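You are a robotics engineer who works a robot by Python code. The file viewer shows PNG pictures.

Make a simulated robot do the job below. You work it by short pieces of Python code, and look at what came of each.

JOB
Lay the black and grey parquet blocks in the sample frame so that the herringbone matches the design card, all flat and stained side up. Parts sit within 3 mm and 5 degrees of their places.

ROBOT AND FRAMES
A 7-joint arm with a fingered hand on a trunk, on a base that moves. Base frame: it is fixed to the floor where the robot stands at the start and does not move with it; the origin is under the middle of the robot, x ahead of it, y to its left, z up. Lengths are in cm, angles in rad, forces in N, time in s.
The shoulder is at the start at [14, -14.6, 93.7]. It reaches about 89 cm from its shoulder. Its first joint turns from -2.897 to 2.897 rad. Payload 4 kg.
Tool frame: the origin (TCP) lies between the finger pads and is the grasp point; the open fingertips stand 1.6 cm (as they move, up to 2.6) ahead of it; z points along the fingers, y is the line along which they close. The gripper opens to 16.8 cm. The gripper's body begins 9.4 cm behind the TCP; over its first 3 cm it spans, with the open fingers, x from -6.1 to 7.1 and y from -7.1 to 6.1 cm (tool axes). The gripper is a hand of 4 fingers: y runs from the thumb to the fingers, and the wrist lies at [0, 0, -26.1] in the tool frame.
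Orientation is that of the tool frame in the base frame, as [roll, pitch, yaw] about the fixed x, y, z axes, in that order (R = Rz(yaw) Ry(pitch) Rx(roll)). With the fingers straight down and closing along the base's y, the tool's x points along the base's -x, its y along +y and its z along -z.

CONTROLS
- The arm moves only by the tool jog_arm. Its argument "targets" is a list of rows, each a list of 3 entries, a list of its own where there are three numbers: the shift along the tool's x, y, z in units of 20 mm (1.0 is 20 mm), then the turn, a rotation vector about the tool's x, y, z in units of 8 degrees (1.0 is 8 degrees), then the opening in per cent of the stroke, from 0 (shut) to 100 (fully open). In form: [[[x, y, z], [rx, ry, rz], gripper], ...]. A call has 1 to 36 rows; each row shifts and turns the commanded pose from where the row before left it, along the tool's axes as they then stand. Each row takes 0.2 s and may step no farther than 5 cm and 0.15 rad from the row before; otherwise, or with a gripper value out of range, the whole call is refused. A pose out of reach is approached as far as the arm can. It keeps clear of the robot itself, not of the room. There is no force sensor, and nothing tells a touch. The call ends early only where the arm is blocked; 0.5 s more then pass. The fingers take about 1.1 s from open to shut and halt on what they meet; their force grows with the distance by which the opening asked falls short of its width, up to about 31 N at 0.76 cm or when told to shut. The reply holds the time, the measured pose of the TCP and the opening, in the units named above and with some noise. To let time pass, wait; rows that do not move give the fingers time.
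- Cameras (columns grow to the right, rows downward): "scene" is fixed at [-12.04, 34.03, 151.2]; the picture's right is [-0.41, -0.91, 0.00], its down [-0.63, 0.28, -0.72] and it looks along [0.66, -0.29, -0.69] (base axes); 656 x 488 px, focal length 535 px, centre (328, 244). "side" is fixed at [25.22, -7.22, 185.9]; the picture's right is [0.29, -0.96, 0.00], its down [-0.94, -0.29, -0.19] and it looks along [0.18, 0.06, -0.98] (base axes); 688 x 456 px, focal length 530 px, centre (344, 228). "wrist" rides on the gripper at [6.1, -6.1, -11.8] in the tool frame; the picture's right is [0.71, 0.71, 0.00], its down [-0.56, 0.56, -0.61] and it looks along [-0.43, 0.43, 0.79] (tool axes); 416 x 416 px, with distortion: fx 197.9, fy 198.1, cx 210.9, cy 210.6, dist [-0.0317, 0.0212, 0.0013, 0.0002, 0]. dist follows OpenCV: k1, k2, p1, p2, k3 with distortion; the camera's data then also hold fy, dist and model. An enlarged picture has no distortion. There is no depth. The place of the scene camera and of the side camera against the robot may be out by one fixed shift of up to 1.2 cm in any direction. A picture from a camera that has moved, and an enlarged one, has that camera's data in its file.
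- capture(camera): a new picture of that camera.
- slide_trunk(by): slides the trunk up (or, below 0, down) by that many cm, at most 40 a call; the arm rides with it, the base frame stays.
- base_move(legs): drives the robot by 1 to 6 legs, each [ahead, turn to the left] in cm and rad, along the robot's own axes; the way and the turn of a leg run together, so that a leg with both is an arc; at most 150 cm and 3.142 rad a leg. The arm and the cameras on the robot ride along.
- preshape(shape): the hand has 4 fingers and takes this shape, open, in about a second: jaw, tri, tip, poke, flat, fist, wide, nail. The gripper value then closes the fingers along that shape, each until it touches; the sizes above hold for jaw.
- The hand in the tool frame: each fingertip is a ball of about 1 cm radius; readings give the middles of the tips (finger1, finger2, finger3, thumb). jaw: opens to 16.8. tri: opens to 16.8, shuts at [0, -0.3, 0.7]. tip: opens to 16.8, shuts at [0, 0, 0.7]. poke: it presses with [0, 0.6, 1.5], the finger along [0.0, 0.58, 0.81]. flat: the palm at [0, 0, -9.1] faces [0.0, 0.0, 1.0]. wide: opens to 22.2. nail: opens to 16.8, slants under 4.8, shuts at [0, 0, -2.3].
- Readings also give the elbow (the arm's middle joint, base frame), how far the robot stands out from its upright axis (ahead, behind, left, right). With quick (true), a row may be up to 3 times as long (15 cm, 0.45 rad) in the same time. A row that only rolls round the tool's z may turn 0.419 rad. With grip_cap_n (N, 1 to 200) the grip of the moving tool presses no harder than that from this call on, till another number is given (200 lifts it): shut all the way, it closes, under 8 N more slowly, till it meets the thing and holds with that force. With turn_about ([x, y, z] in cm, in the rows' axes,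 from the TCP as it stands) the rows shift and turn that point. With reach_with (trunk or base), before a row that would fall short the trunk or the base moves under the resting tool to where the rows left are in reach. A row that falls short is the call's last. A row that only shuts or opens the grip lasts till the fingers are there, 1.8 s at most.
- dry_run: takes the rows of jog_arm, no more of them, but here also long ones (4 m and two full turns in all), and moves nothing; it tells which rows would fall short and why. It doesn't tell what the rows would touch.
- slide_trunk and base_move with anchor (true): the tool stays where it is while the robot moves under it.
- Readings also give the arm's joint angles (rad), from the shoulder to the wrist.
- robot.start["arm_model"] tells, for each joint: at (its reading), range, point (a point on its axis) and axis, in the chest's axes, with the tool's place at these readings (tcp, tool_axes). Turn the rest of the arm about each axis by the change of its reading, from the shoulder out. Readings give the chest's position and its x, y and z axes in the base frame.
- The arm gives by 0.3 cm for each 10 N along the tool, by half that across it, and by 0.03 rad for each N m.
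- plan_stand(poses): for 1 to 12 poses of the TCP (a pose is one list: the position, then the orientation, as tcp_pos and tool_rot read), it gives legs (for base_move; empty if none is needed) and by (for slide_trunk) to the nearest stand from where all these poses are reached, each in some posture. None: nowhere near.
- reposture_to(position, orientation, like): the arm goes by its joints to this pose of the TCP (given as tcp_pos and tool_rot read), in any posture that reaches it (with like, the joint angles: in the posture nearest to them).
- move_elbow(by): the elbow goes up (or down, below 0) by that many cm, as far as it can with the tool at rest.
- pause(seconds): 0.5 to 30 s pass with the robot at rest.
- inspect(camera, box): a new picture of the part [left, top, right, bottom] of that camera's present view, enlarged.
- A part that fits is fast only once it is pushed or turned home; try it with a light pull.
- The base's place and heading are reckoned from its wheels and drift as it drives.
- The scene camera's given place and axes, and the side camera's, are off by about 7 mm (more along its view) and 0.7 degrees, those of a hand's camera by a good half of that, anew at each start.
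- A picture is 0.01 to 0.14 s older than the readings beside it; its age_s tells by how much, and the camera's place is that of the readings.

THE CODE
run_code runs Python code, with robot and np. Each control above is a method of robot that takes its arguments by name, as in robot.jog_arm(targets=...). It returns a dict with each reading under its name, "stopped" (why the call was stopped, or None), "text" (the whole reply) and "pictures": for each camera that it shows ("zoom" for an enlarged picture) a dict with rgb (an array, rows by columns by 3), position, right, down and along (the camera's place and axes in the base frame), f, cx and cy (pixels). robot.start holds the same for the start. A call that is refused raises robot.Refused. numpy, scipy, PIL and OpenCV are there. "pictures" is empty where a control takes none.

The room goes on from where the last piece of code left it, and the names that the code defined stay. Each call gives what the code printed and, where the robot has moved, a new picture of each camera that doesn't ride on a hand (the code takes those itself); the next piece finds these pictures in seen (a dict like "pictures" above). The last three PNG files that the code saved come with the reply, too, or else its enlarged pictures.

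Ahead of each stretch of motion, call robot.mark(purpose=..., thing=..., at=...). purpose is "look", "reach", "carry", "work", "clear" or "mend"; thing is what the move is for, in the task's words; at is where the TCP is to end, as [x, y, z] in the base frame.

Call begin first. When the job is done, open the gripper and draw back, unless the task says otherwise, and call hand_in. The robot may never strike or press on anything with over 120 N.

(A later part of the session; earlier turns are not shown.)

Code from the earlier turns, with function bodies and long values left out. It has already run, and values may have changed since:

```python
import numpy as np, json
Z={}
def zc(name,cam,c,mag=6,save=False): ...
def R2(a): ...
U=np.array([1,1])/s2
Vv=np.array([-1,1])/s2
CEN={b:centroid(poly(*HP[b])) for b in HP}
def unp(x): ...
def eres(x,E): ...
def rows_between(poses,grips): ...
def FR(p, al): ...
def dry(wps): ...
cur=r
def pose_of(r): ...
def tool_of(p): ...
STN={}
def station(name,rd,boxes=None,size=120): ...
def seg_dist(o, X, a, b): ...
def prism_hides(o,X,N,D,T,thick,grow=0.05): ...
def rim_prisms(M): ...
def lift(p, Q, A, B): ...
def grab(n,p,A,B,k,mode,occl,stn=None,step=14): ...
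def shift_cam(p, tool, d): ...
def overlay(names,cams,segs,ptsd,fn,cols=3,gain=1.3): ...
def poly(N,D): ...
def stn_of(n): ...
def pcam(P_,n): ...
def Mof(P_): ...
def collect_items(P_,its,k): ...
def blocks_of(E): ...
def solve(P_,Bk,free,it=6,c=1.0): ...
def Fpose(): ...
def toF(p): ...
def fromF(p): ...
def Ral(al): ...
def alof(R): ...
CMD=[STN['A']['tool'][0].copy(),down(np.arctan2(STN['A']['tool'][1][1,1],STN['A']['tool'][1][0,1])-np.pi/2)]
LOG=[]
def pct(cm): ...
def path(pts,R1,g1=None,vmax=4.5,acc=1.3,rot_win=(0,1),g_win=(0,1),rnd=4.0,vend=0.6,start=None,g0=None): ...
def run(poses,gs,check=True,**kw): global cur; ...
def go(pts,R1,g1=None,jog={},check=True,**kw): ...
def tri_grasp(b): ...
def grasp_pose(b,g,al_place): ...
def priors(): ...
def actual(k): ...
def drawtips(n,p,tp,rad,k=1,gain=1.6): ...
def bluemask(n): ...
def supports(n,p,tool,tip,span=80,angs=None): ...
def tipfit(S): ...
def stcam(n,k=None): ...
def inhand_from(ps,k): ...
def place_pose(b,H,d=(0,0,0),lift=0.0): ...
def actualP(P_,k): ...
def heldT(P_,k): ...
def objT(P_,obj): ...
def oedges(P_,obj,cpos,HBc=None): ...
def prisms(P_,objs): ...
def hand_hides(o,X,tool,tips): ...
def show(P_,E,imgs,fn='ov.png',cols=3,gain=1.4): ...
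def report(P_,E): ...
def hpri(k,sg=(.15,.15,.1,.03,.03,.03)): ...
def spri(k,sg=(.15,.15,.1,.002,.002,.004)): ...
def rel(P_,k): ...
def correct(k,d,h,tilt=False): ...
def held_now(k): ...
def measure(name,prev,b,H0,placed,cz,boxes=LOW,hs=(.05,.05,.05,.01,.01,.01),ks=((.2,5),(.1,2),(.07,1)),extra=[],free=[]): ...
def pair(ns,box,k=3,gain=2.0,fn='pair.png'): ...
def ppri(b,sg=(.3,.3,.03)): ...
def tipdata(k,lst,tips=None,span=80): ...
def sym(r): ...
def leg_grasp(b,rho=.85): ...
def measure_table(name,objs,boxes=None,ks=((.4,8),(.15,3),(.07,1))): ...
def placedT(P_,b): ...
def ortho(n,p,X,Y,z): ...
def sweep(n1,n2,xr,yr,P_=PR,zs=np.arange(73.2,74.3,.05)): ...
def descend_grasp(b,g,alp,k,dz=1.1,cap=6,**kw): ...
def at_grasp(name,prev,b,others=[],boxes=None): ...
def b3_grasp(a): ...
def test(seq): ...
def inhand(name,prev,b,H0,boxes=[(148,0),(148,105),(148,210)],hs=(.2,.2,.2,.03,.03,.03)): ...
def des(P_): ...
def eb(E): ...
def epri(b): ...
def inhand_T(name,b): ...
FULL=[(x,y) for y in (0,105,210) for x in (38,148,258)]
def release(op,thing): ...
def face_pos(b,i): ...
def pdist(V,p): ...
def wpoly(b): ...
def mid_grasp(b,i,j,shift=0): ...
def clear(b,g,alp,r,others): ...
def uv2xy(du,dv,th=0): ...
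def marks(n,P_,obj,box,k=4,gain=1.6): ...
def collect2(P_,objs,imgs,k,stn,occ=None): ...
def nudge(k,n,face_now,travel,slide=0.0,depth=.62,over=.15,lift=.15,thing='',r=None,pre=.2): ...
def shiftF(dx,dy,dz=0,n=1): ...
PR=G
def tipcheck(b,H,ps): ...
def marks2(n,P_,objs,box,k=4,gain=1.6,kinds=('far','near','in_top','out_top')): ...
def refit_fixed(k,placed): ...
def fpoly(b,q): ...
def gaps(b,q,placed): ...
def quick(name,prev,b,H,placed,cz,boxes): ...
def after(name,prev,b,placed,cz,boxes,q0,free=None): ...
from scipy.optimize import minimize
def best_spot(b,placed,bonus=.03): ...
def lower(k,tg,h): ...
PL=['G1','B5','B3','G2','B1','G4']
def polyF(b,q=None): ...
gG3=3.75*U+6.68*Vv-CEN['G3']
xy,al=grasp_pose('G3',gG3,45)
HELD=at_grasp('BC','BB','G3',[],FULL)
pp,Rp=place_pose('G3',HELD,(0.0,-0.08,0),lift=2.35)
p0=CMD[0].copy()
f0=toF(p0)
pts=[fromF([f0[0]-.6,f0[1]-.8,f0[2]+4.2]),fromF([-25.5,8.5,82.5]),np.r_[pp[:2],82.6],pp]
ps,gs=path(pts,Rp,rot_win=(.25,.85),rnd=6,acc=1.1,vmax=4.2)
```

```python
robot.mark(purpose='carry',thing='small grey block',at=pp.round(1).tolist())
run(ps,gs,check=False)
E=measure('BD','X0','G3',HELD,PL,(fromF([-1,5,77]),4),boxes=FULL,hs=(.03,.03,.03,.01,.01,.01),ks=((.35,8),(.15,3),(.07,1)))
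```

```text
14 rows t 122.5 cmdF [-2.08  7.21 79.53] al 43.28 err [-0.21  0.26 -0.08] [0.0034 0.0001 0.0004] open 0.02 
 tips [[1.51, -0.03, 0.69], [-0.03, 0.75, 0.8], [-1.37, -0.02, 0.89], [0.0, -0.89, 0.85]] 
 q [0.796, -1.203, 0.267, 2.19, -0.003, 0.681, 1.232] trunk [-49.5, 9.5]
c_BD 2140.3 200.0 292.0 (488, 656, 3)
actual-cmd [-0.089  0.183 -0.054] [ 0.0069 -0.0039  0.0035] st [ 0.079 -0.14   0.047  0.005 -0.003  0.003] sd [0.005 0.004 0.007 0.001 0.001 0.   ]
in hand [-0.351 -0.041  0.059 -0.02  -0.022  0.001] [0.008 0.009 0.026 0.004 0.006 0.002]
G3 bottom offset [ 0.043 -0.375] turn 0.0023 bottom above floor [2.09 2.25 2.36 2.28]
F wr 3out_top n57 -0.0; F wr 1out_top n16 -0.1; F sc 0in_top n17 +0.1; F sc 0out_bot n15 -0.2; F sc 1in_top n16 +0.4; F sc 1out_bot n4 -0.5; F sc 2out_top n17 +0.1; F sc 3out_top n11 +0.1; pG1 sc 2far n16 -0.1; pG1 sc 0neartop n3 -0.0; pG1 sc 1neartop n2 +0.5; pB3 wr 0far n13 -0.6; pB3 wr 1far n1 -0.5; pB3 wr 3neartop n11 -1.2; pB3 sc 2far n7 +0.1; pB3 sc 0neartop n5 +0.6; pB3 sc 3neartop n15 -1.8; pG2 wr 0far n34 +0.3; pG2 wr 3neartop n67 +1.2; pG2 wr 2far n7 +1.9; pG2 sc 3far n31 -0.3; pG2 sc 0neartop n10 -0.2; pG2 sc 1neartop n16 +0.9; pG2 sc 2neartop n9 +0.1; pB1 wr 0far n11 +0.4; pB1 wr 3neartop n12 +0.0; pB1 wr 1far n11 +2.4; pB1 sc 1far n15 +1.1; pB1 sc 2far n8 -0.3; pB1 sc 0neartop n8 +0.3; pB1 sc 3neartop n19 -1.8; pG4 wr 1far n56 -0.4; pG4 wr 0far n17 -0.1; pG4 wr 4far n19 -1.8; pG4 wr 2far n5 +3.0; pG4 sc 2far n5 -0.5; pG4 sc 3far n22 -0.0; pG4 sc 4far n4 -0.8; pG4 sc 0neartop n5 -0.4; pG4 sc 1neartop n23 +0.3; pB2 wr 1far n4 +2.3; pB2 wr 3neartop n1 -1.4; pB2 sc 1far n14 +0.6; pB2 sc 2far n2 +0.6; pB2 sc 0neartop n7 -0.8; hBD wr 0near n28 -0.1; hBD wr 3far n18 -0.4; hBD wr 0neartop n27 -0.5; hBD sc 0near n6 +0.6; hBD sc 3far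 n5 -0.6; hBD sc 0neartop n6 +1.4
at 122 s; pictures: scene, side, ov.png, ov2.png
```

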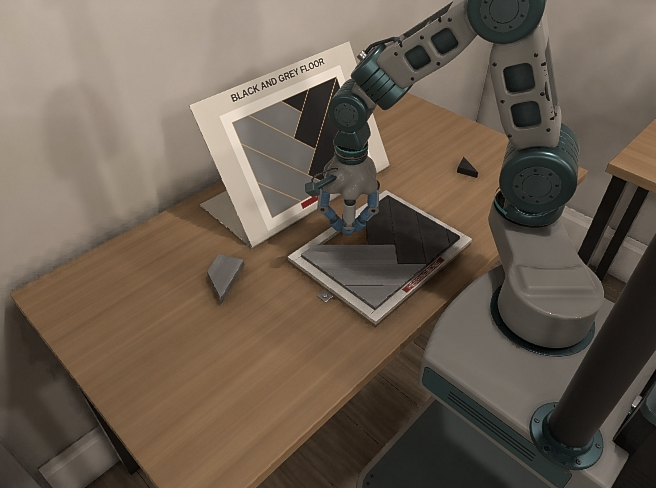

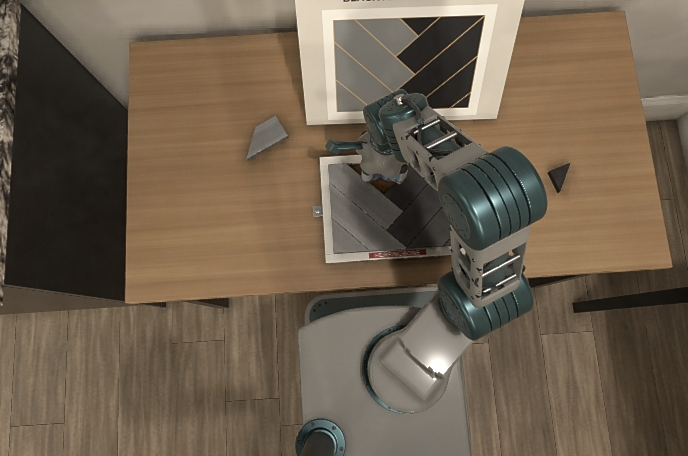

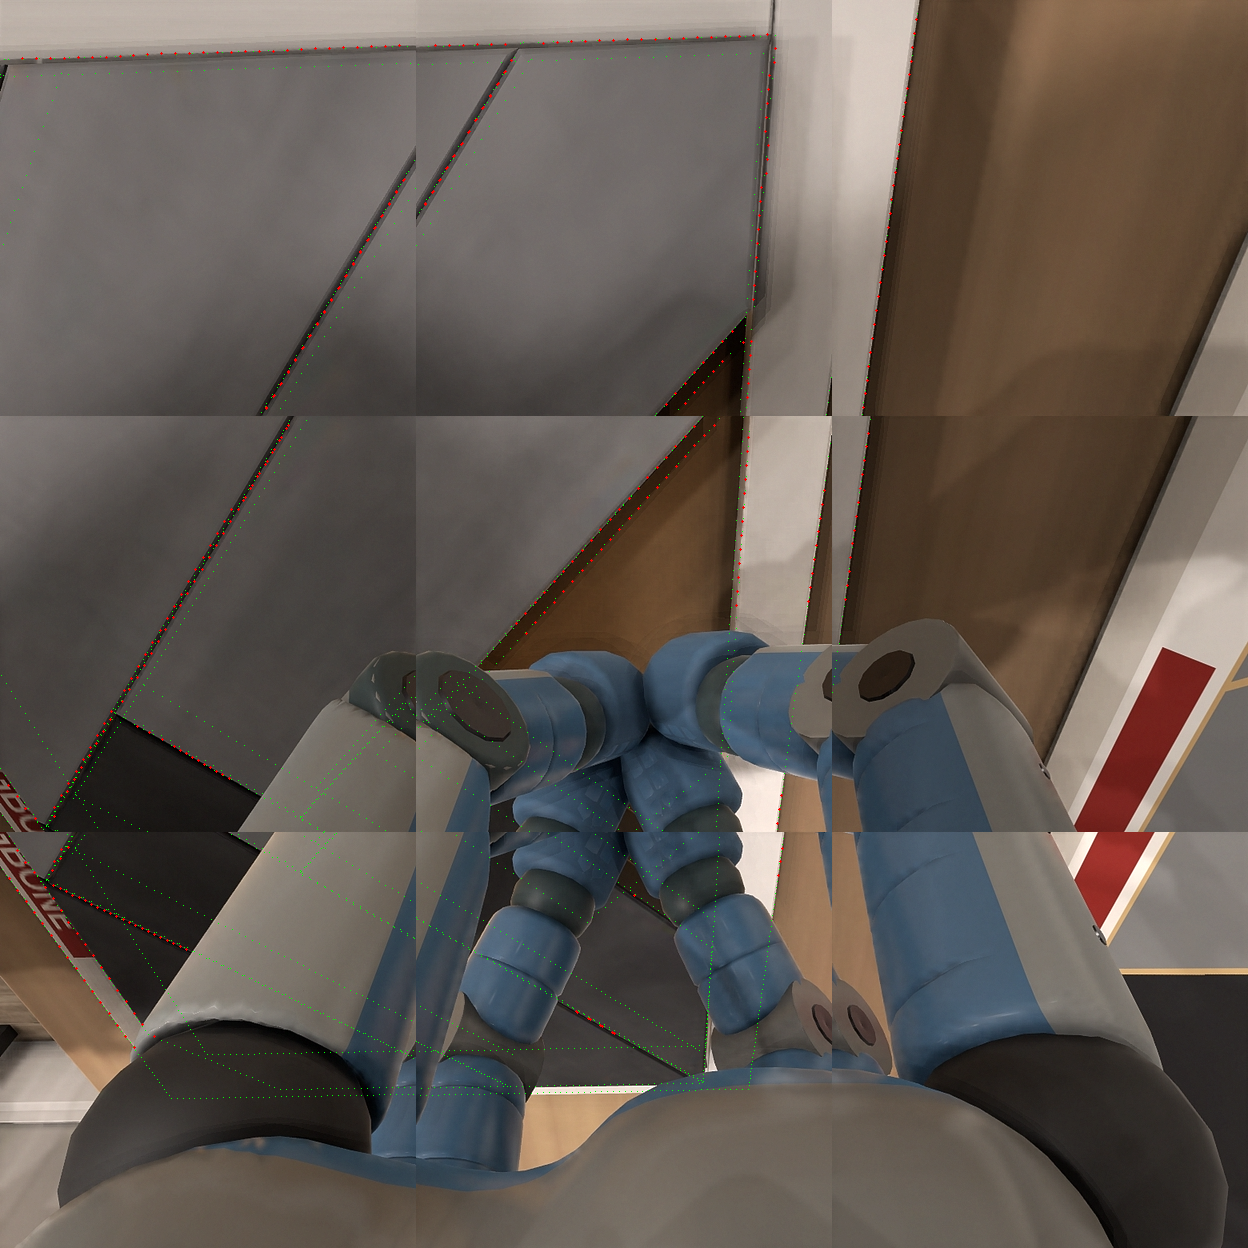

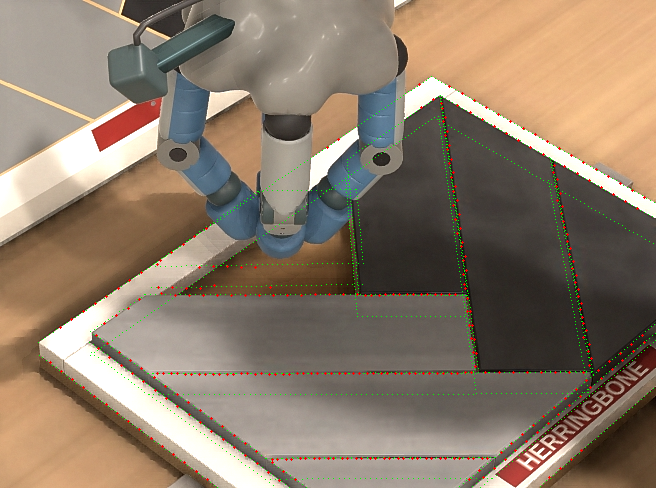

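```python
zc('s_g3','side',(268,137),6,True)
zc('c_g3','scene',(226,277),6,True)
print(PR['G3'],[k for k in Z if not k.startswith('w')][:40])
```

```text
s_g3 3168.8 801.7 772.4 (456, 688, 3)
c_g3 3220.2 938.9 48.4 (488, 656, 3)
[67.32273684 25.69238405 -0.24774135] ['card_side', 'card_scene', 's_frame', 's_left', 's_right', 'sB1', 'sG3', 'sB2G2', 'c_left1', 'c_left2', 'c_frame', 'c_right', 's_r1', 's_r2', 'cF1', 'cF2', 'cF3', 'cF4', 'sF1', 'sF2', 'sF3', 'sF4', 's_hand', 'c_hand', 'card1', 'card2', 'card3', 'card4', 'sG4', 'sB3', 'sG2a', 'sG2b', 'side0', 'c0', 's_body', 'c_body', 'skG1', 'ckG1', 'skG2', 'ckG2']
at 122 s; pictures: s_g3.png, c_g3.png
```

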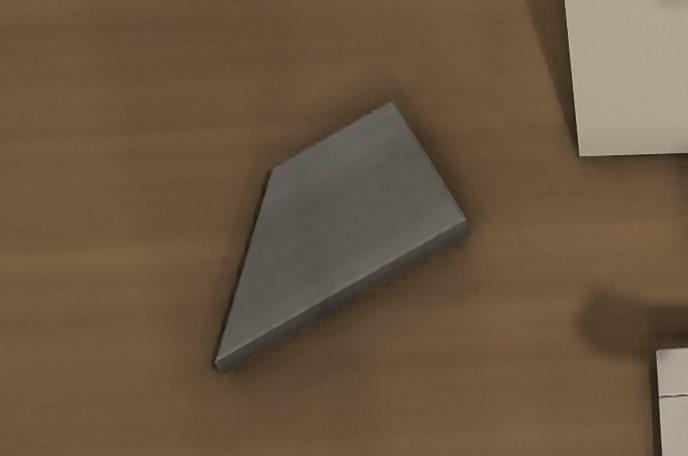

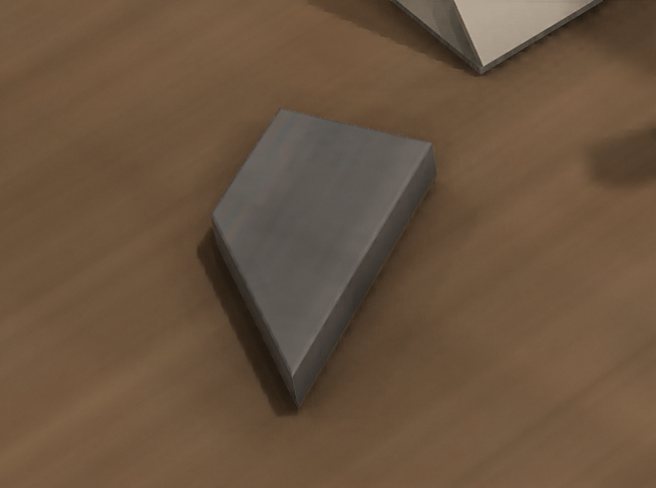

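```python
def bp(n,px,z):
    p=pcam(PR,n);d=p['along']+p['right']*(px[0]-p['cx'])/p['f']+p['down']*(px[1]-p['cy'])/p['f'];return p['position']+d*(z-p['position'][2])/d[2]
Wc=np.array([bp('s_g3',x,PR['z'][0])[:2] for x in ((215,361),(467,219),(392,100),(272,168))])
V=poly(*des(PR)['G3']);a=V-V.mean(0);b_=Wc-Wc.mean(0)
th=np.arctan2((a[:,0]*b_[:,1]-a[:,1]*b_[:,0]).sum(),(a*b_).sum());G3old=PR['G3'].copy()
PR['G3']=np.r_[Wc.mean(0)-R2(th)@V.mean(0),th];print(PR['G3'],np.abs(wpoly('G3')-Wc).max())
for k,c in ((.4,8),(.15,3),(.07,1)):
    E=collect2(PR,['G3'],['s_g3','c_g3'],k,None);solve(PR,eb(E),['G3'],c=c)
print(PR['G3'],toF(PR['G3'][:2]),np.degrees(PR['G3'][2]-G3old[2]),toF(wpoly('G3')).round(1).tolist());report(PR,E);show(PR,E,['s_g3','c_g3'],'ov2.png',2,1.0)
# frictionless equilibrium of the fingers on the outline
from scipy.optimize import minimize
N,D=des(PR)['G3'];V=poly(N,D)
def radii(c,al,rho=.85):
    out=[]
    for k in range(4):
        d=np.array([np.cos(np.radians(al+90*k)),np.sin(np.radians(al+90*k))]);lo,hi=0.,12.
        for _ in range(40):
            m=(lo+hi)/2;p=c+d*m
            if (N@p<=D).all() or pdist(V,p)<rho: lo=m
            else: hi=m
        out.append(lo)
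    return np.array(out)
for aim in (3.0,3.4,3.7):
  for al0 in (10,27,45,70):
    r=minimize(lambda x:(np.maximum(radii(x[:2],x[2]*20)-aim,0)**2).sum(),np.r_[3.36*U+6.17*Vv-CEN['G3'],al0/20],method='Nelder-Mead',options=dict(xatol=1e-3,fatol=1e-6))
    c=r.x[:2]+CEN['G3'];print(aim,al0,'u,v',round(c@U,2),round(c@Vv,2),'al',round(r.x[2]*20,1),radii(r.x[:2],r.x[2]*20).round(2),round(r.fun,3))
```

```text
[6.09020963e+01 2.19551055e+01 5.25872248e-02] 0.044380852289808814
[6.09138860e+01 2.19585294e+01 5.15235837e-02] [-26.35601688  17.2504552 ] 17.14661762950517 [[-31.0, 12.2], [-21.7, 17.0], [-24.2, 21.8], [-28.6, 19.5]]
G3 si 0near n20 -0.7; G3 si 1far n9 +0.4; G3 si 2far n9 +0.2; G3 si 3far n14 +0.2; G3 si 0neartop n20 +0.2; G3 sc 0near n19 +0.8; G3 sc 1far n11 +0.0; G3 sc 2far n9 -0.2; G3 sc 3near n12 +0.8; G3 sc 0neartop n19 +0.4; G3 sc 3neartop n12 -0.1
Traceback (most recent call last):
  File "code100", line 9, in <module>
    print(PR['G3'],toF(PR['G3'][:2]),np.degrees(PR['G3'][2]-G3old[2]),toF(wpoly('G3')).round(1).tolist());report(PR,E);show(PR,E,['s_g3','c_g3'],'ov2.png',2,1.0)
                                                                                                                       ~~~~^^^^^^^^^^^^^^^^^^^^^^^^^^^^^^^^^^^^^^
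  File "code35", line 75, in show
    overlay(imgs,cams,[e[:2] for o in objs for e in oedges(P_,o,cams[imgs[0]]['position']) if e[2]!='skip'],pt,fn,cols,gain)
    ~~~~~~~^^^^^^^^^^^^^^^^^^^^^^^^^^^^^^^^^^^^^^^^^^^^^^^^^^^^^^^^^^^^^^^^^^^^^^^^^^^^^^^^^^^^^^^^^^^^^^^^^^^^^^^^^^^^^^^^^
  File "code26", line 69, in overlay
    for k,i in enumerate(ims): S[k//cols*h:k//cols*h+h,k%cols*w:k%cols*w+w]=i
                               ~^^^^^^^^^^^^^^^^^^^^^^^^^^^^^^^^^^^^^^^^^^^
ValueError: could not broadcast input array from shape (488,656,3) into shape (456,688,3)
at 122 s; pictures: none, as the robot has not moved
```

```python
from scipy.optimize import minimize
def radii(b,c,al,rho=.85):
    N,D=des(PR)[b];V=poly(N,D);out=[]
    for k in range(4):
        d=np.array([np.cos(np.radians(al+90*k)),np.sin(np.radians(al+90*k))]);lo,hi=0.,12.
        for _ in range(30):
            m=(lo+hi)/2;p=c+d*m
            if (N@p<=D).all() or pdist(V,p)<rho: lo=m
            else: hi=m
        out.append(lo)
    return np.array(out)
for aim in (3.0,3.4,3.7):
  for al0 in (10,27,45,70):
    r=minimize(lambda x:(np.maximum(radii('G3',x[:2],x[2]*20)-aim,0)**2).sum(),np.r_[3.36*U+6.17*Vv-CEN['G3'],al0/20],method='Nelder-Mead',options=dict(xatol=2e-3,fatol=1e-5))
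    c=r.x[:2]+CEN['G3'];print(aim,al0,'u,v',round(c@U,2),round(c@Vv,2),'al',round(r.x[2]*20,1),radii('G3',r.x[:2],r.x[2]*20).round(2),round(r.fun,3))
```

```text
3.0 10 u,v 3.4 6.03 al 27.8 [3.2  4.36 4.24 4.04] 4.527
3.0 27 u,v 3.4 6.03 al 27.8 [3.2  4.36 4.24 4.04] 4.527
3.0 45 u,v 3.4 6.02 al 27.8 [3.2  4.36 4.24 4.04] 4.527
3.0 70 u,v 3.4 6.02 al 117.8 [4.36 4.24 4.04 3.2 ] 4.527
3.4 10 u,v 3.25 6.06 al 25.9 [3.4  4.38 4.13 4.13] 2.017
3.4 27 u,v 3.25 6.07 al 25.9 [3.4  4.38 4.13 4.13] 2.017
3.4 45 u,v 3.25 6.06 al 25.9 [3.4  4.38 4.13 4.13] 2.017
3.4 70 u,v 3.25 6.06 al 115.9 [4.38 4.13 4.13 3.4 ] 2.017
3.7 10 u,v 3.29 6.11 al 26.2 [3.35 4.32 4.16 4.16] 0.821
3.7 27 u,v 3.29 6.11 al 26.1 [3.35 4.32 4.16 4.17] 0.821
3.7 45 u,v 3.29 6.1 al 26.1 [3.35 4.32 4.16 4.16] 0.821
3.7 70 u,v 3.29 6.11 al 116.1 [4.32 4.16 4.17 3.35] 0.821
at 122 s; pictures: none, as the robot has not moved
```

```python
gG3=3.27*U+6.08*Vv-CEN['G3'];ALP=26.
xy,al=grasp_pose('G3',gG3,ALP);al%=360;print(toF(xy),al)
for n,px in (('s_g3',(580,155)),('c_g3',(483,73))):
    print(n,[toF(bp(n,px,z)).round(2) for z in (73.6,73.9)])
# card's left edge as a 3D line from both cameras
def plane(n,a,b):
    p=pcam(PR,n);A,B=bp(n,a,70),bp(n,b,70);nn=np.cross(A-p['position'],B-p['position']);nn/=np.linalg.norm(nn);return nn,nn@p['position']
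n1,d1=plane('s_y',(503,275),(478,0));n2,d2=plane('c_y',(455,352),(300,0))
for z in (73.8,76,78,80,83,86):
    print(z,toF(np.linalg.solve(np.array([n1,n2,[0,0,1]]),[d1,d2,z])).round(2))
# knuckle of the hand at BB
pa,Ra=actual('BB');p=pcam(PR,'c_y')
for nm,px in (('knuckle hub',(123,345)),('tip',(153,393))):
    d=p['along']+p['right']*(px[0]-p['cx'])/p['f']+p['down']*(px[1]-p['cy'])/p['f'];o=Ra.T@(p['position']-pa);dd=Ra.T@d
    y=-1.1 if nm[0]=='k' else 0;print(nm,(o+dd*(y-o[1])/dd[1]).round(2))
for r in (4.9,5.1):
    clear('G3',gG3,ALP,r,['B4'])
    print([toF(xy+R2(Fpose()[1]+np.radians(al+90*k))@[r+.3,0]).round(2).tolist() for k in range(4)])
```

```text
[-25.80516235  18.30885716] 98.37338918234704
s_g3 [array([-17.49,  19.92,  73.6 ]), array([-17.47,  19.79,  73.9 ])]
c_g3 [array([-17.34,  19.89,  73.6 ]), array([-17.52,  19.63,  73.9 ])]
73.8 [-17.48  19.55  73.8 ]
76 [-17.43  20.82  76.  ]
78 [-17.38  21.98  78.  ]
80 [-17.33  23.14  80.  ]
83 [-17.26  24.87  83.  ]
86 [-17.19  26.61  86.  ]
knuckle hub [ 7.61 -1.1  -4.8 ]
tip [6.03 0.   0.57]
G3 [-25.8  18.3] 98.4 [[1.35, 62.05], [0.39, 64.91], [0.63, 58.38], [0.63, 55.19]]
[[-26.56, 23.45], [-30.95, 17.55], [-25.05, 13.16], [-20.66, 19.07]]
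G3 [-25.8  18.3] 98.4 [[1.54, 62.14], [0.57, 65.1], [0.81, 58.32], [0.82, 55.01]]
[[-26.59, 23.65], [-31.15, 17.52], [-25.02, 12.97], [-20.46, 19.1]]
at 122 s; pictures: none, as the robot has not moved
```

```python
f=toF(xy)
pts=[fromF([-7,7.5,81.3]),fromF([-24.5,11.0,82]),fromF([f[0]-.5,f[1]-.7,81.6]),np.r_[xy,79.3]]
ps,gs=path(pts,Ral(al),pct(2*(5.1-.95)),g_win=(.05,.7),rot_win=(.05,.85),rnd=5)
print(np.array([np.r_[toF(p),alof(R)] for p,R in ps]).round(1).tolist())
robot.mark(purpose='mend',thing='small grey block',at=np.r_[xy,76.05].round(1).tolist())
run(ps,gs)
measure_table('BE',['G3'],FULL)
```

```text
[[-2.1, 7.2, 79.5, 43.3], [-2.8, 7.3, 79.8, 46.1], [-4.7, 7.4, 80.5, 52.4], [-7.7, 7.7, 81.1, 58.6], [-11.7, 8.4, 81.5, 64.9], [-15.6, 9.2, 81.6, 71.1], [-19.5, 10.0, 81.8, 77.4], [-23.2, 11.4, 81.9, 83.7], [-25.5, 14.6, 81.8, 89.9], [-26.1, 17.3, 81.2, 96.2], [-25.9, 18.2, 79.8, 98.4], [-25.8, 18.3, 79.3, 98.4]]
11 rows t 125.1 cmdF [-25.81  18.31  79.3 ] al 98.37 err [-0.18  0.21  0.05] [-0.001  -0.0024 -0.0001] open 8.28 
 tips [[5.03, -0.01, 0.7], [-0.06, 5.11, 0.57], [-5.09, -0.01, 0.67], [0.03, -5.04, 0.71]] 
 q [0.278, -0.955, 0.717, 1.442, 0.002, 0.983, 0.538] trunk [-49.5, 9.5]
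actual-cmd [-0.048  0.119 -0.006] [-0.0003 -0.0015  0.0023] st [ 0.094  0.023 -0.125 -0.    -0.     0.002] sd [0.015 0.007 0.019 0.001 0.001 0.001]
G3 wr 0near n32 +0.8; G3 wr 3far n27 +0.0; G3 wr 1far n13 -0.0; G3 wr 2far n11 +0.4
at 125 s; pictures: scene, side, ov.png
```

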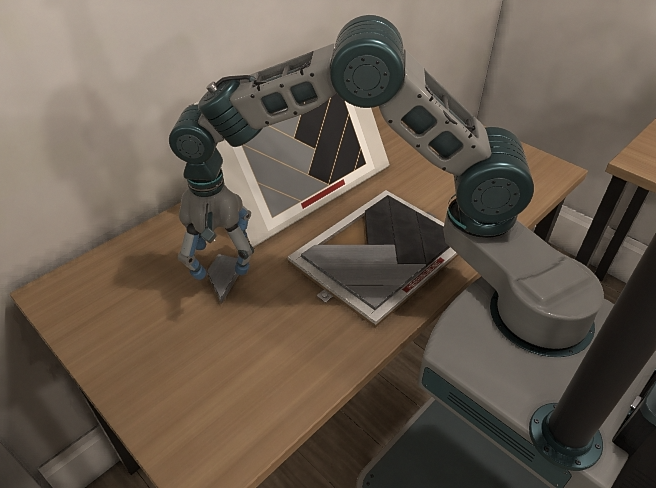

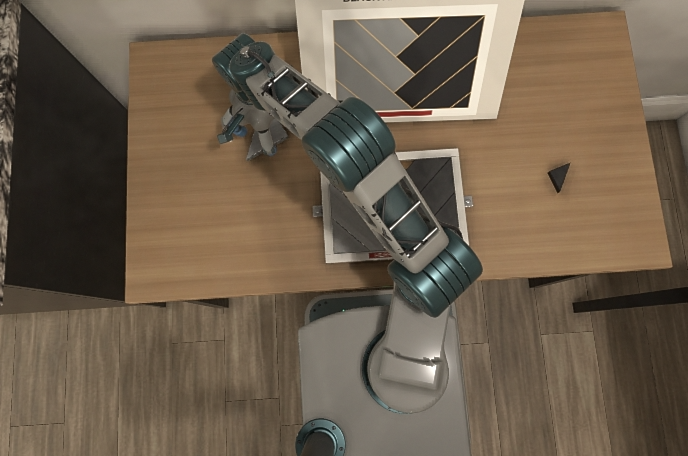

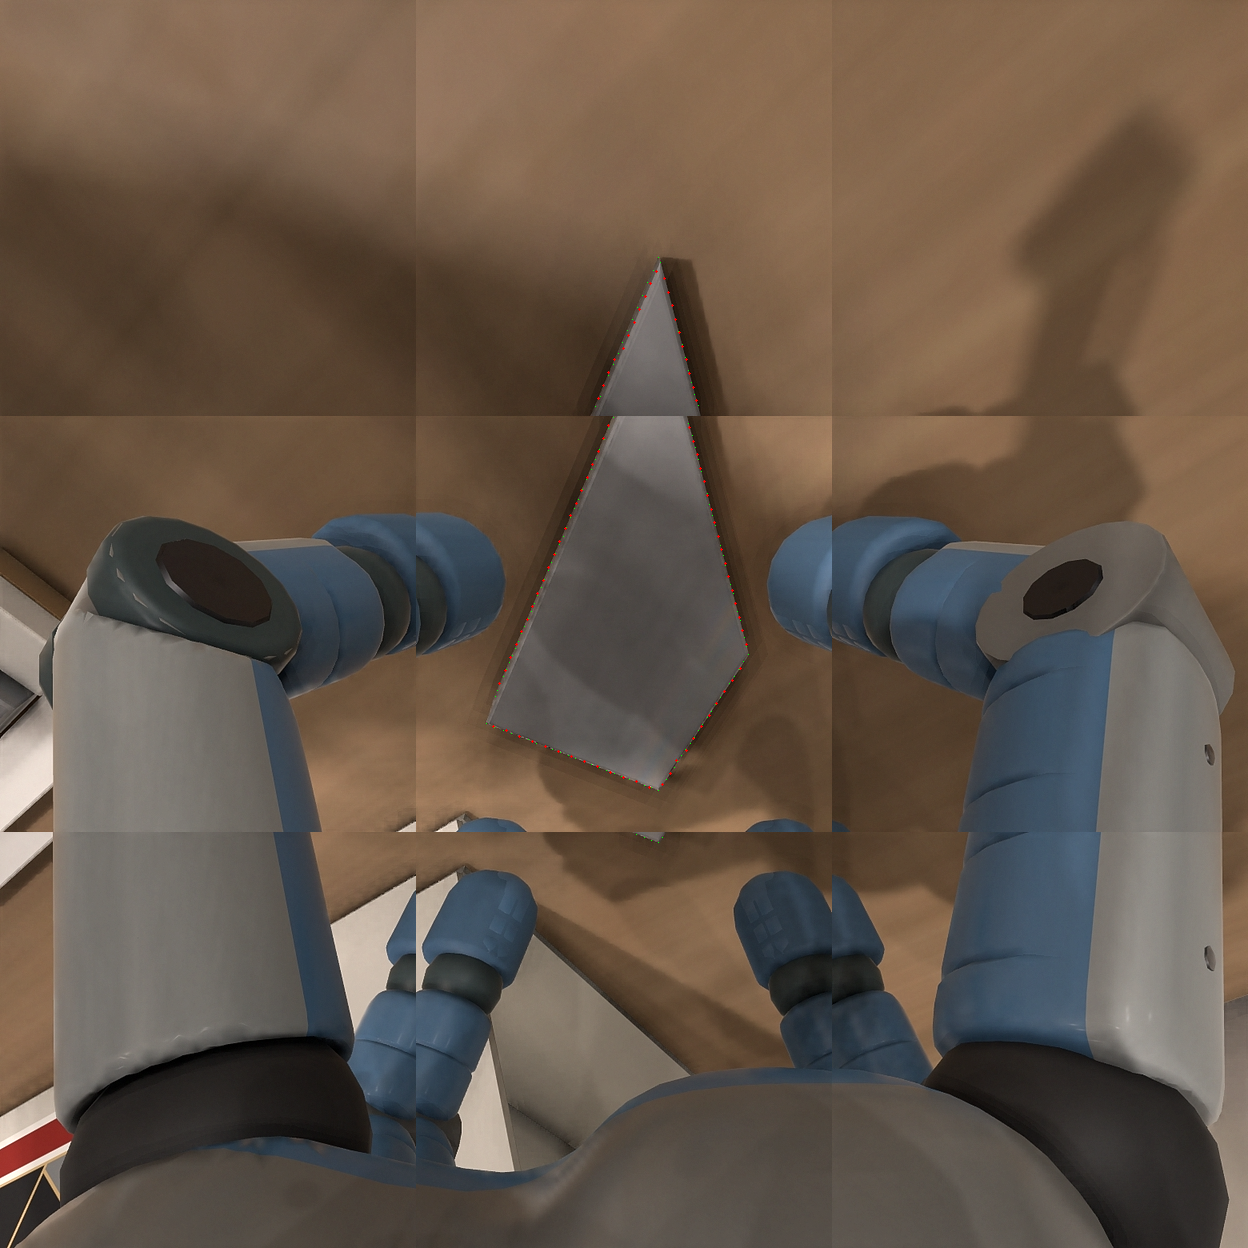

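```python
descend_grasp('G3',gG3,ALP,'BE',dz=.62,cap=6)
HELD=at_grasp('BF','BE','G3',[],FULL)
```

```text
6 rows t 127.5 cmdF [-25.68  18.31  76.03] al 98.24 err [-0.14  0.24 -0.07] [ 0.0017 -0.0031  0.0022] open 6.56 
 tips [[4.35, -0.01, 0.67], [-0.04, 3.62, 0.65], [-4.32, -0.03, 0.64], [0.07, -4.28, 0.74]] 
 q [0.291, -0.97, 0.808, 1.449, 0.003, 0.881, 0.539] trunk [-50.0, 9.0]
reading-expected [ 0.155  0.134 -0.075]
block moved [ 0.063 -0.072  0.002] tcp above top 0.491
G3 wr 0near n29 +0.2; G3 wr 3far n27 +0.0; G3 wr 1far n14 +0.1; G3 wr 2far n15 +0.4
in hand [ 0.584 -1.048  0.487]
at 128 s; pictures: scene, side, ov.png
```

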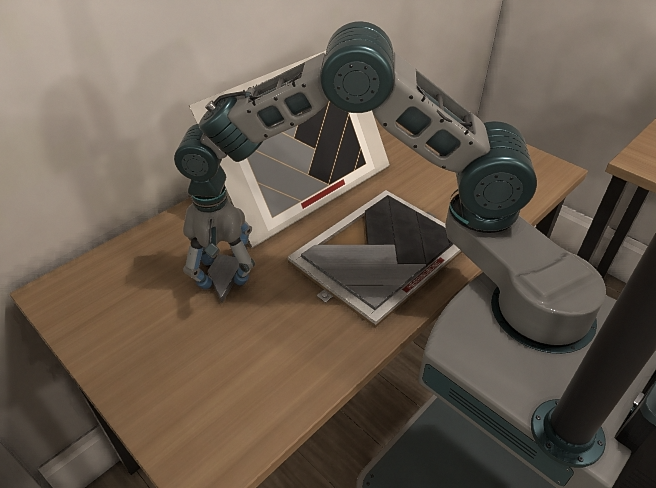

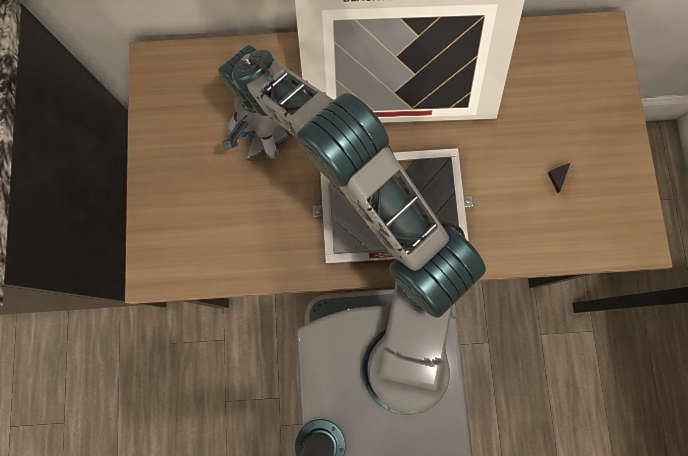

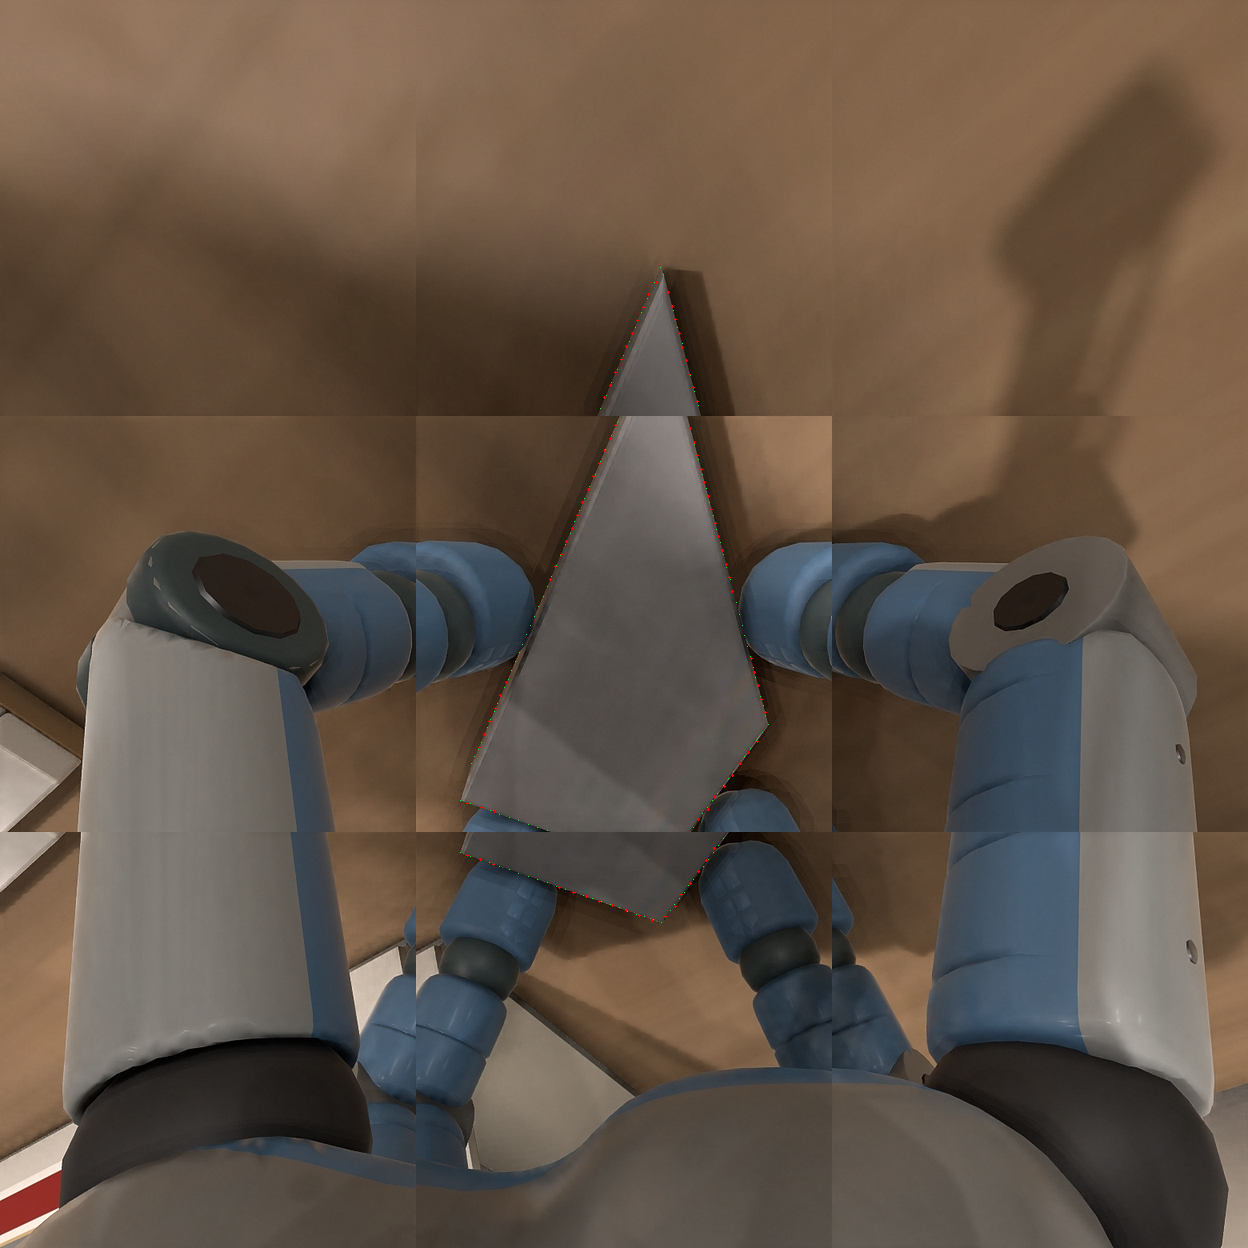

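```python
pp,Rp=place_pose('G3',HELD,(0.0,-0.05,0),lift=2.6);print(toF(pp),alof(Rp))
robot.mark(purpose='carry',thing='small grey block',at=pp.round(1).tolist())
p0=CMD[0].copy();run([tuple(CMD),(p0+[0,0,.6],CMD[1]),(p0+[0,0,1.5],CMD[1])],[0,0],check=False)
def inhand_check(name,b,H0,boxes=FULL):
    station(name,cur,boxes);PR['st'+name]=np.zeros(6);STN[name].update(held=b,H0=H0,cmd=(CMD[0].copy(),CMD[1].copy()));PR['h'+name]=np.zeros(6)
    for k,c in ((.3,8),(.15,3),(.07,1)):
        E=collect2(PR,['h'+name],STN[name]['tiles'],k,name);sd=solve(PR,eb(E)+hpri(name,(.1,.1,.1,.01,.01,.02)),['h'+name],c=c)
    print('in hand change',PR['h'+name].round(3),sd['h'+name].round(3));report(PR,E);show(PR,E,STN[name]['tiles'])
inhand_check('BG','G3',HELD)
```

```text
[-1.96508355  6.69976008 79.28519645] 25.960534166376426
2 rows t 128.5 cmdF [-25.68  18.31  77.53] al 98.24 err [-0.13  0.45  0.09] [ 0.0017 -0.0031  0.0022] open 6.21 
 tips [[4.35, -0.01, 0.67], [-0.05, 2.46, 0.69], [-4.32, -0.03, 0.64], [-0.06, -4.42, 0.6]] 
 q [0.286, -0.963, 0.777, 1.443, 0.003, 0.918, 0.539] trunk [-50.0, 9.0]
in hand change [-0.132 -0.26   0.023  0.004 -0.005  0.055] [0.011 0.018 0.044 0.01  0.009 0.001]
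hBG wr 0near n29 +0.1; hBG wr 3far n23 -0.2; hBG wr 1far n3 -0.2; hBG wr 2far n2 +0.1
at 130 s; pictures: scene, side, ov.png
```

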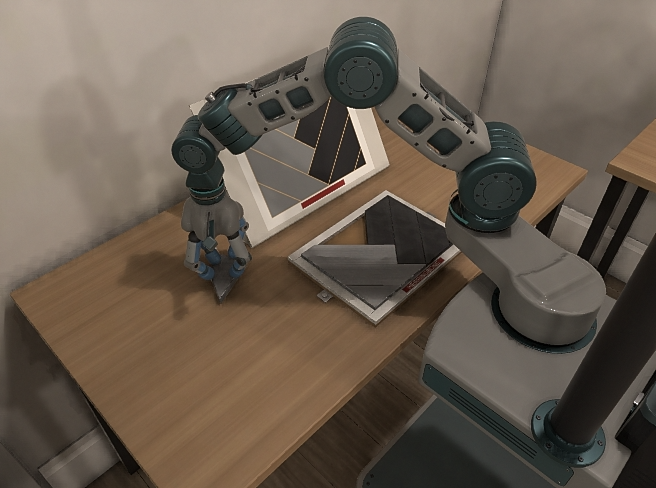

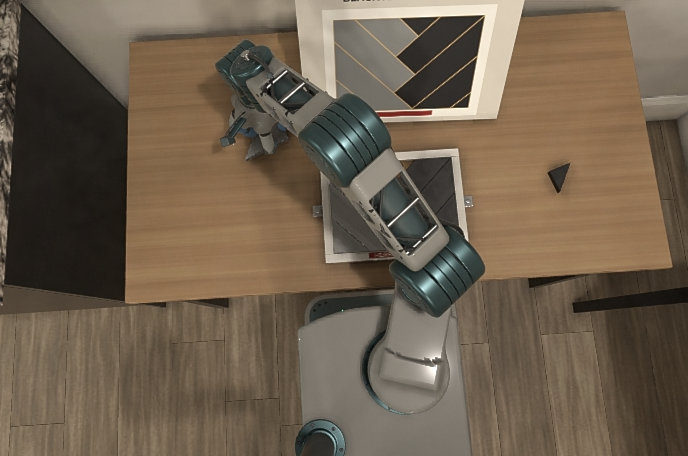

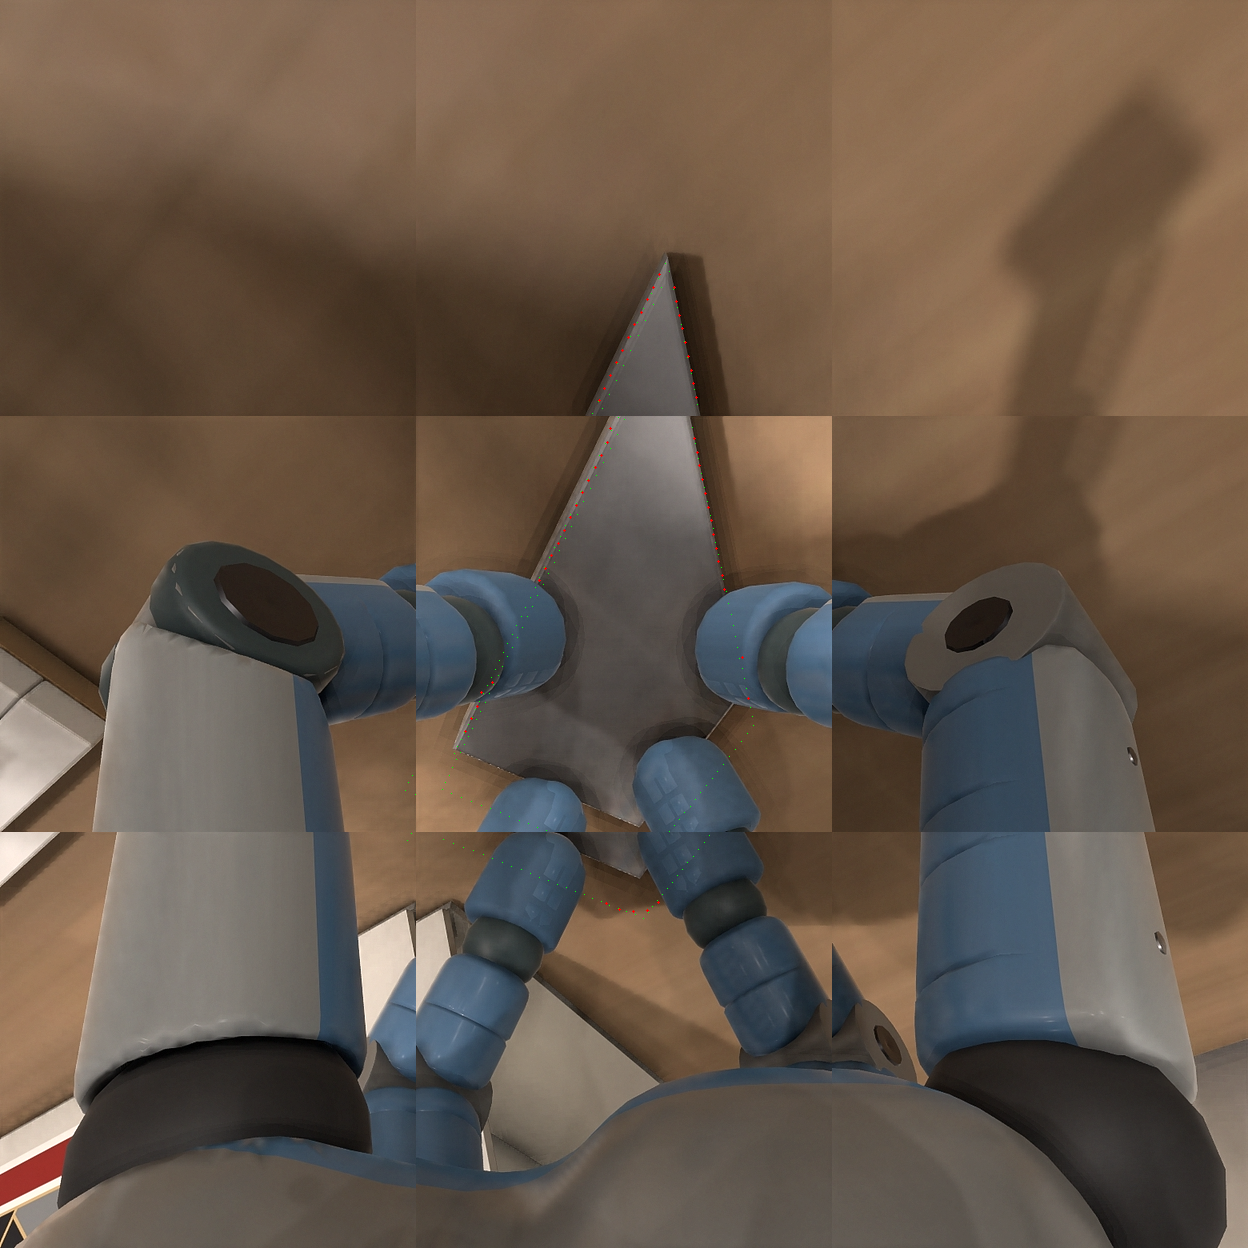

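```python
r=robot.capture(camera='wrist');print(r['text'][:900])
prev=None
for p,R,c in LOG:
    t=np.array(c['fingertips']);rr=np.hypot(t[:,0],t[:,1]).round(2)
    print(c['time'],toF(p).round(1),rr,t[:,2],c['opening'])
```

```text
taken
11.0 [33.3 15.6 81.5] [4.43 4.36 4.34 4.47] [0.71 0.68 0.73 0.69] 6.91
14.7 [33.4 15.7 76.1] [3.06 3.45 3.72 3.33] [0.58 0.62 0.66 0.56] 5.23
19.9 [-11.2  -8.1  78.3] [2.92 3.18 3.72 3.14] [0.65 0.69 0.66 0.57] 4.93
21.1 [-11.5  -8.1  77.5] [2.92 3.18 3.72 3.14] [0.65 0.69 0.66 0.57] 4.87
22.4 [-11.5  -8.1  77.5] [4.17 4.18 4.21 4.02] [0.55 0.66 0.61 0.61] 6.43
23.6 [-11.9  -8.9  77.7] [4.17 4.14 4.31 4.02] [0.55 0.69 0.77 0.61] 6.49
24.3 [-12.   -9.1  77.7] [4.17 4.14 4.31 4.02] [0.55 0.69 0.77 0.61] 6.5
28.5 [46.1 17.7 80. ] [2.95 2.96 2.86 2.92] [0.66 0.59 0.61 0.68] 4.05
31.0 [46.2 17.7 76.5] [1.96 1.97 2.03 2.14] [0.7  0.67 0.66 0.58] 2.54
32.1 [46.2 17.7 78.5] [1.31 1.67 1.66 1.59] [0.59 0.53 0.78 0.64] 1.24
33.3 [46.2 17.7 78. ] [2.95 3.01 2.93 2.94] [0.7  0.73 0.72 0.68] 3.95
35.8 [46.3 17.6 75.9] [2.01 2.04 1.89 2.1 ] [0.61 0.61 0.51 0.6 ] 2.47
36.9 [46.3 17.6 77.9] [2.01 2.04 1.97 2.1 ] [0.61 0.61 0.63 0.6 ] 2.49
40.3 [11.8 -8.5 78.6] [1.89 2.04 1.97 2.1 ] [0.64 0.61 0.63 0.6 ] 2.42
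41.4 [12.  -8.4 77.6] [1.89 2.04 1.97 2.1 ] [0.64 0.61 0.63 0.6 ] 2.51
42.4 [12.  -8.4 77.6] [2.07 2.12 2.12 2.21] [0.67 0.73 0.67 0.72] 2.35
43.3 [12.  -8.4 77.6] [2.44 2.66 2.5  2.61] [0.74 0.75 0.77 0.68] 3.13
45.5 [23.8  2.2 79.5] [5.79 5.82 5.62 5.8 ] [0.62 0.71 0.73 0.77] 9.71
48.2 [23.7  2.3 76.3] [4.69 4.83 4.35 4.5 ] [0.76 0.64 0.61 0.71] 7.1
49.3 [23.7  2.3 77.8] [4.69 4.83 4.35 4.5 ] [0.76 0.64 0.61 0.71] 7.1
53.7 [ 9.1 -5.6 79.4] [4.69 4.83 4.37 4.5 ] [0.76 0.64 0.7  0.71] 7.16
55.0 [ 9.2 -5.6 78. ] [4.69 4.83 4.37 4.5 ] [0.76 0.64 0.7  0.71] 7.15
56.2 [ 9.2 -5.6 78. ] [5.38 5.38 5.3  5.31] [0.68 0.73 0.68 0.71] 8.76
57.3 [ 9.9 -6.3 77.8] [5.38 5.38 5.47 5.4 ] [0.68 0.73 0.68 0.74] 8.8
61.7 [-32.7   0.3  79.5] [5.81 5.78 5.78 5.81] [0.7  0.65 0.78 0.75] 9.7
64.1 [-32.5  -0.3  76.2] [4.98 4.93 4.91 4.76] [0.71 0.68 0.64 0.63] 7.87
66.8 [-7.  -4.3 79.3] [4.94 4.93 4.91 4.76] [0.65 0.68 0.64 0.63] 7.87
67.6 [-7.1 -4.2 78.5] [4.94 4.93 4.91 4.76] [0.65 0.68 0.64 0.63] 7.87
68.3 [-7.  -4.2 78.4] [4.94 4.93 4.91 4.76] [0.65 0.68 0.64 0.63] 7.87
69.4 [-7.  -4.2 78.4] [5.62 5.62 5.63 5.6 ] [0.64 0.76 0.73 0.69] 9.37
70.9 [-7.5 -4.7 78.2] [5.62 5.62 5.75 5.6 ] [0.64 0.76 0.71 0.69] 9.38
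71.4 [-7.7 -4.8 78.2] [5.62 5.62 5.64 5.6 ] [0.64 0.76 0.73 0.69] 9.38
72.0 [-7.8 -4.9 78.2] [5.62 5.62 5.64 5.72] [0.64 0.76 0.64 0.72] 9.4
75.5 [-46.   20.3  79.5] [5.69 5.72 5.64 5.79] [0.78 0.74 0.64 0.67] 9.67
78.0 [-45.7  20.4  76.4] [4.9  4.92 4.91 4.84] [0.56 0.66 0.57 0.56] 7.98
82.3 [ 6.6 -0.8 79.3] [4.9  4.92 4.72 4.78] [0.56 0.66 0.66 0.54] 7.94
83.3 [ 6.7 -0.6 78.6] [4.9  4.92 4.72 4.78] [0.56 0.66 0.66 0.54] 7.94
83.6 [ 6.7 -0.7 78.6] [4.9  4.92 4.72 4.78] [0.56 0.66 0.66 0.54] 7.94
84.7 [ 6.7 -0.7 78.6] [5.63 5.61 5.57 5.62] [0.67 0.69 0.71 0.58] 9.31
86.0 [ 7.4 -1.5 78.3] [5.73 5.67 5.57 5.62] [0.69 0.73 0.71 0.58] 9.39
89.0 [41.8 -5.4 79.5] [5.73 5.67 5.63 5.73] [0.69 0.73 0.7  0.65] 9.54
91.2 [42.  -5.5 76.4] [5.   4.95 4.92 4.85] [0.6  0.61 0.61 0.55] 8.06
95.2 [-6.2  2.5 79.5] [4.9  4.88 4.79 4.83] [0.6  0.58 0.55 0.63] 7.95
96.3 [-6.1  2.5 78.3] [4.9  4.94 4.79 4.83] [0.6  0.67 0.55 0.63] 7.9
97.5 [-6.1  2.5 78.3] [5.54 5.57 5.71 5.65] [0.66 0.69 0.76 0.55] 9.32
99.0 [-6.6  1.8 78. ] [5.7  5.73 5.71 5.65] [0.64 0.74 0.76 0.55] 9.38
103.2 [-43.5  -4.1  79.5] [5.7  5.73 5.74 5.83] [0.64 0.74 0.7  0.58] 9.58
105.5 [-43.2  -4.1  76.3] [4.98 5.07 4.75 4.9 ] [0.55 0.74 0.67 0.57] 7.98
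109.1 [ 4.   4.4 79.4] [4.88 4.89 4.83 4.9 ] [0.64 0.78 0.61 0.57] 7.91
110.1 [ 4.2  4.4 78.6] [4.88 4.89 4.83 4.9 ] [0.64 0.78 0.61 0.57] 7.91
111.2 [ 4.2  4.4 78.6] [5.55 5.56 5.62 5.69] [0.59 0.64 0.58 0.59] 9.34
112.5 [ 4.8  3.7 78.3] [5.55 5.73 5.62 5.58] [0.59 0.7  0.58 0.6 ] 9.35
115.9 [-27.4  25.8  79.5] [5.6  5.57 5.62 5.58] [0.67 0.63 0.58 0.6 ] 9.32
118.5 [-27.2  25.7  76.4] [4.52 3.77 4.53 4.37] [0.76 0.63 0.73 0.69] 6.78
122.5 [-2.1  7.2 79.5] [1.51 0.75 1.37 0.89] [0.69 0.8  0.89 0.85] 0.02
125.1 [-25.8  18.3  79.3] [5.03 5.11 5.09 5.04] [0.7  0.57 0.67 0.71] 8.28
127.5 [-25.7  18.3  76. ] [4.35 3.62 4.32 4.28] [0.67 0.65 0.64 0.74] 6.56
128.5 [-25.7  18.3  77.5] [4.35 2.46 4.32 4.42] [0.67 0.69 0.64 0.6 ] 6.21
at 130 s; pictures: none, as the robot has not moved
```

```python
robot.mark(purpose='mend',thing='small grey block',at=(CMD[0]+[0,0,-1.4]).round(1).tolist())
p0=CMD[0].copy();o=pct(2*(5.2-.95))
run([tuple(CMD),(p0+[0,0,.5],CMD[1]),(p0+[0,0,.9],CMD[1]),(p0+[0,0,.9],CMD[1])],[o*.5,o,o],check=False)
zc('s_g3','side',(268,137),6);zc('c_g3','scene',(222,270),5,True)
station('BH',cur,FULL);PR['stBH']=np.zeros(6);STN['BH']['cmd']=(CMD[0].copy(),CMD[1].copy())
old=PR['G3'].copy();pe=CMD[0]+actual('BE')[0]-STN['BE']['cmd'][0]
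PR['stBH']=np.r_[pe-STN['BH']['tool'][0],PR['stBE'][3:]];s0=PR['stBH'].copy()
for k,c in ((.6,12),(.4,8),(.15,3),(.07,1)):
    E=collect2(PR,['G3'],STN['BH']['tiles'],k,'BH')
    sd=solve(PR,eb(E)+[(['stBH'],lambda P_:(P_['stBH']-s0)/np.array([.03,.03,.06,.0015,.0015,.002]),False)],['G3','stBH'],c=c)
print('block moved',(PR['G3']-old).round(3),'actual-cmd',(actual('BH')[0]-CMD[0]).round(3));report(PR,E);show(PR,E,STN['BH']['tiles'])
```

```text
3 rows t 130.7 cmdF [-25.68  18.31  78.43] al 98.24 err [0.02 0.25 0.09] [ 0.0017 -0.0031  0.0022] open 8.43 
 tips [[5.05, 0.02, 0.76], [-0.04, 5.26, 0.71], [-5.25, -0.1, 0.76], [0.02, -5.2, 0.77]] 
 q [0.286, -0.963, 0.756, 1.445, 0.003, 0.937, 0.539] trunk [-50.0, 9.0]
s_g3 3168.8 801.7 772.4 (456, 688, 3)
c_g3 2664.4 858.3 114.5 (488, 656, 3)
block moved [-0.275 -0.313 -0.057] actual-cmd [-0.048  0.119 -0.108]
G3 wr 0near n33 +0.3; G3 wr 3far n28 +0.0; G3 wr 1far n15 -0.1; G3 wr 2far n14 +0.5
at 131 s; pictures: scene, side, c_g3.png, ov.png
```

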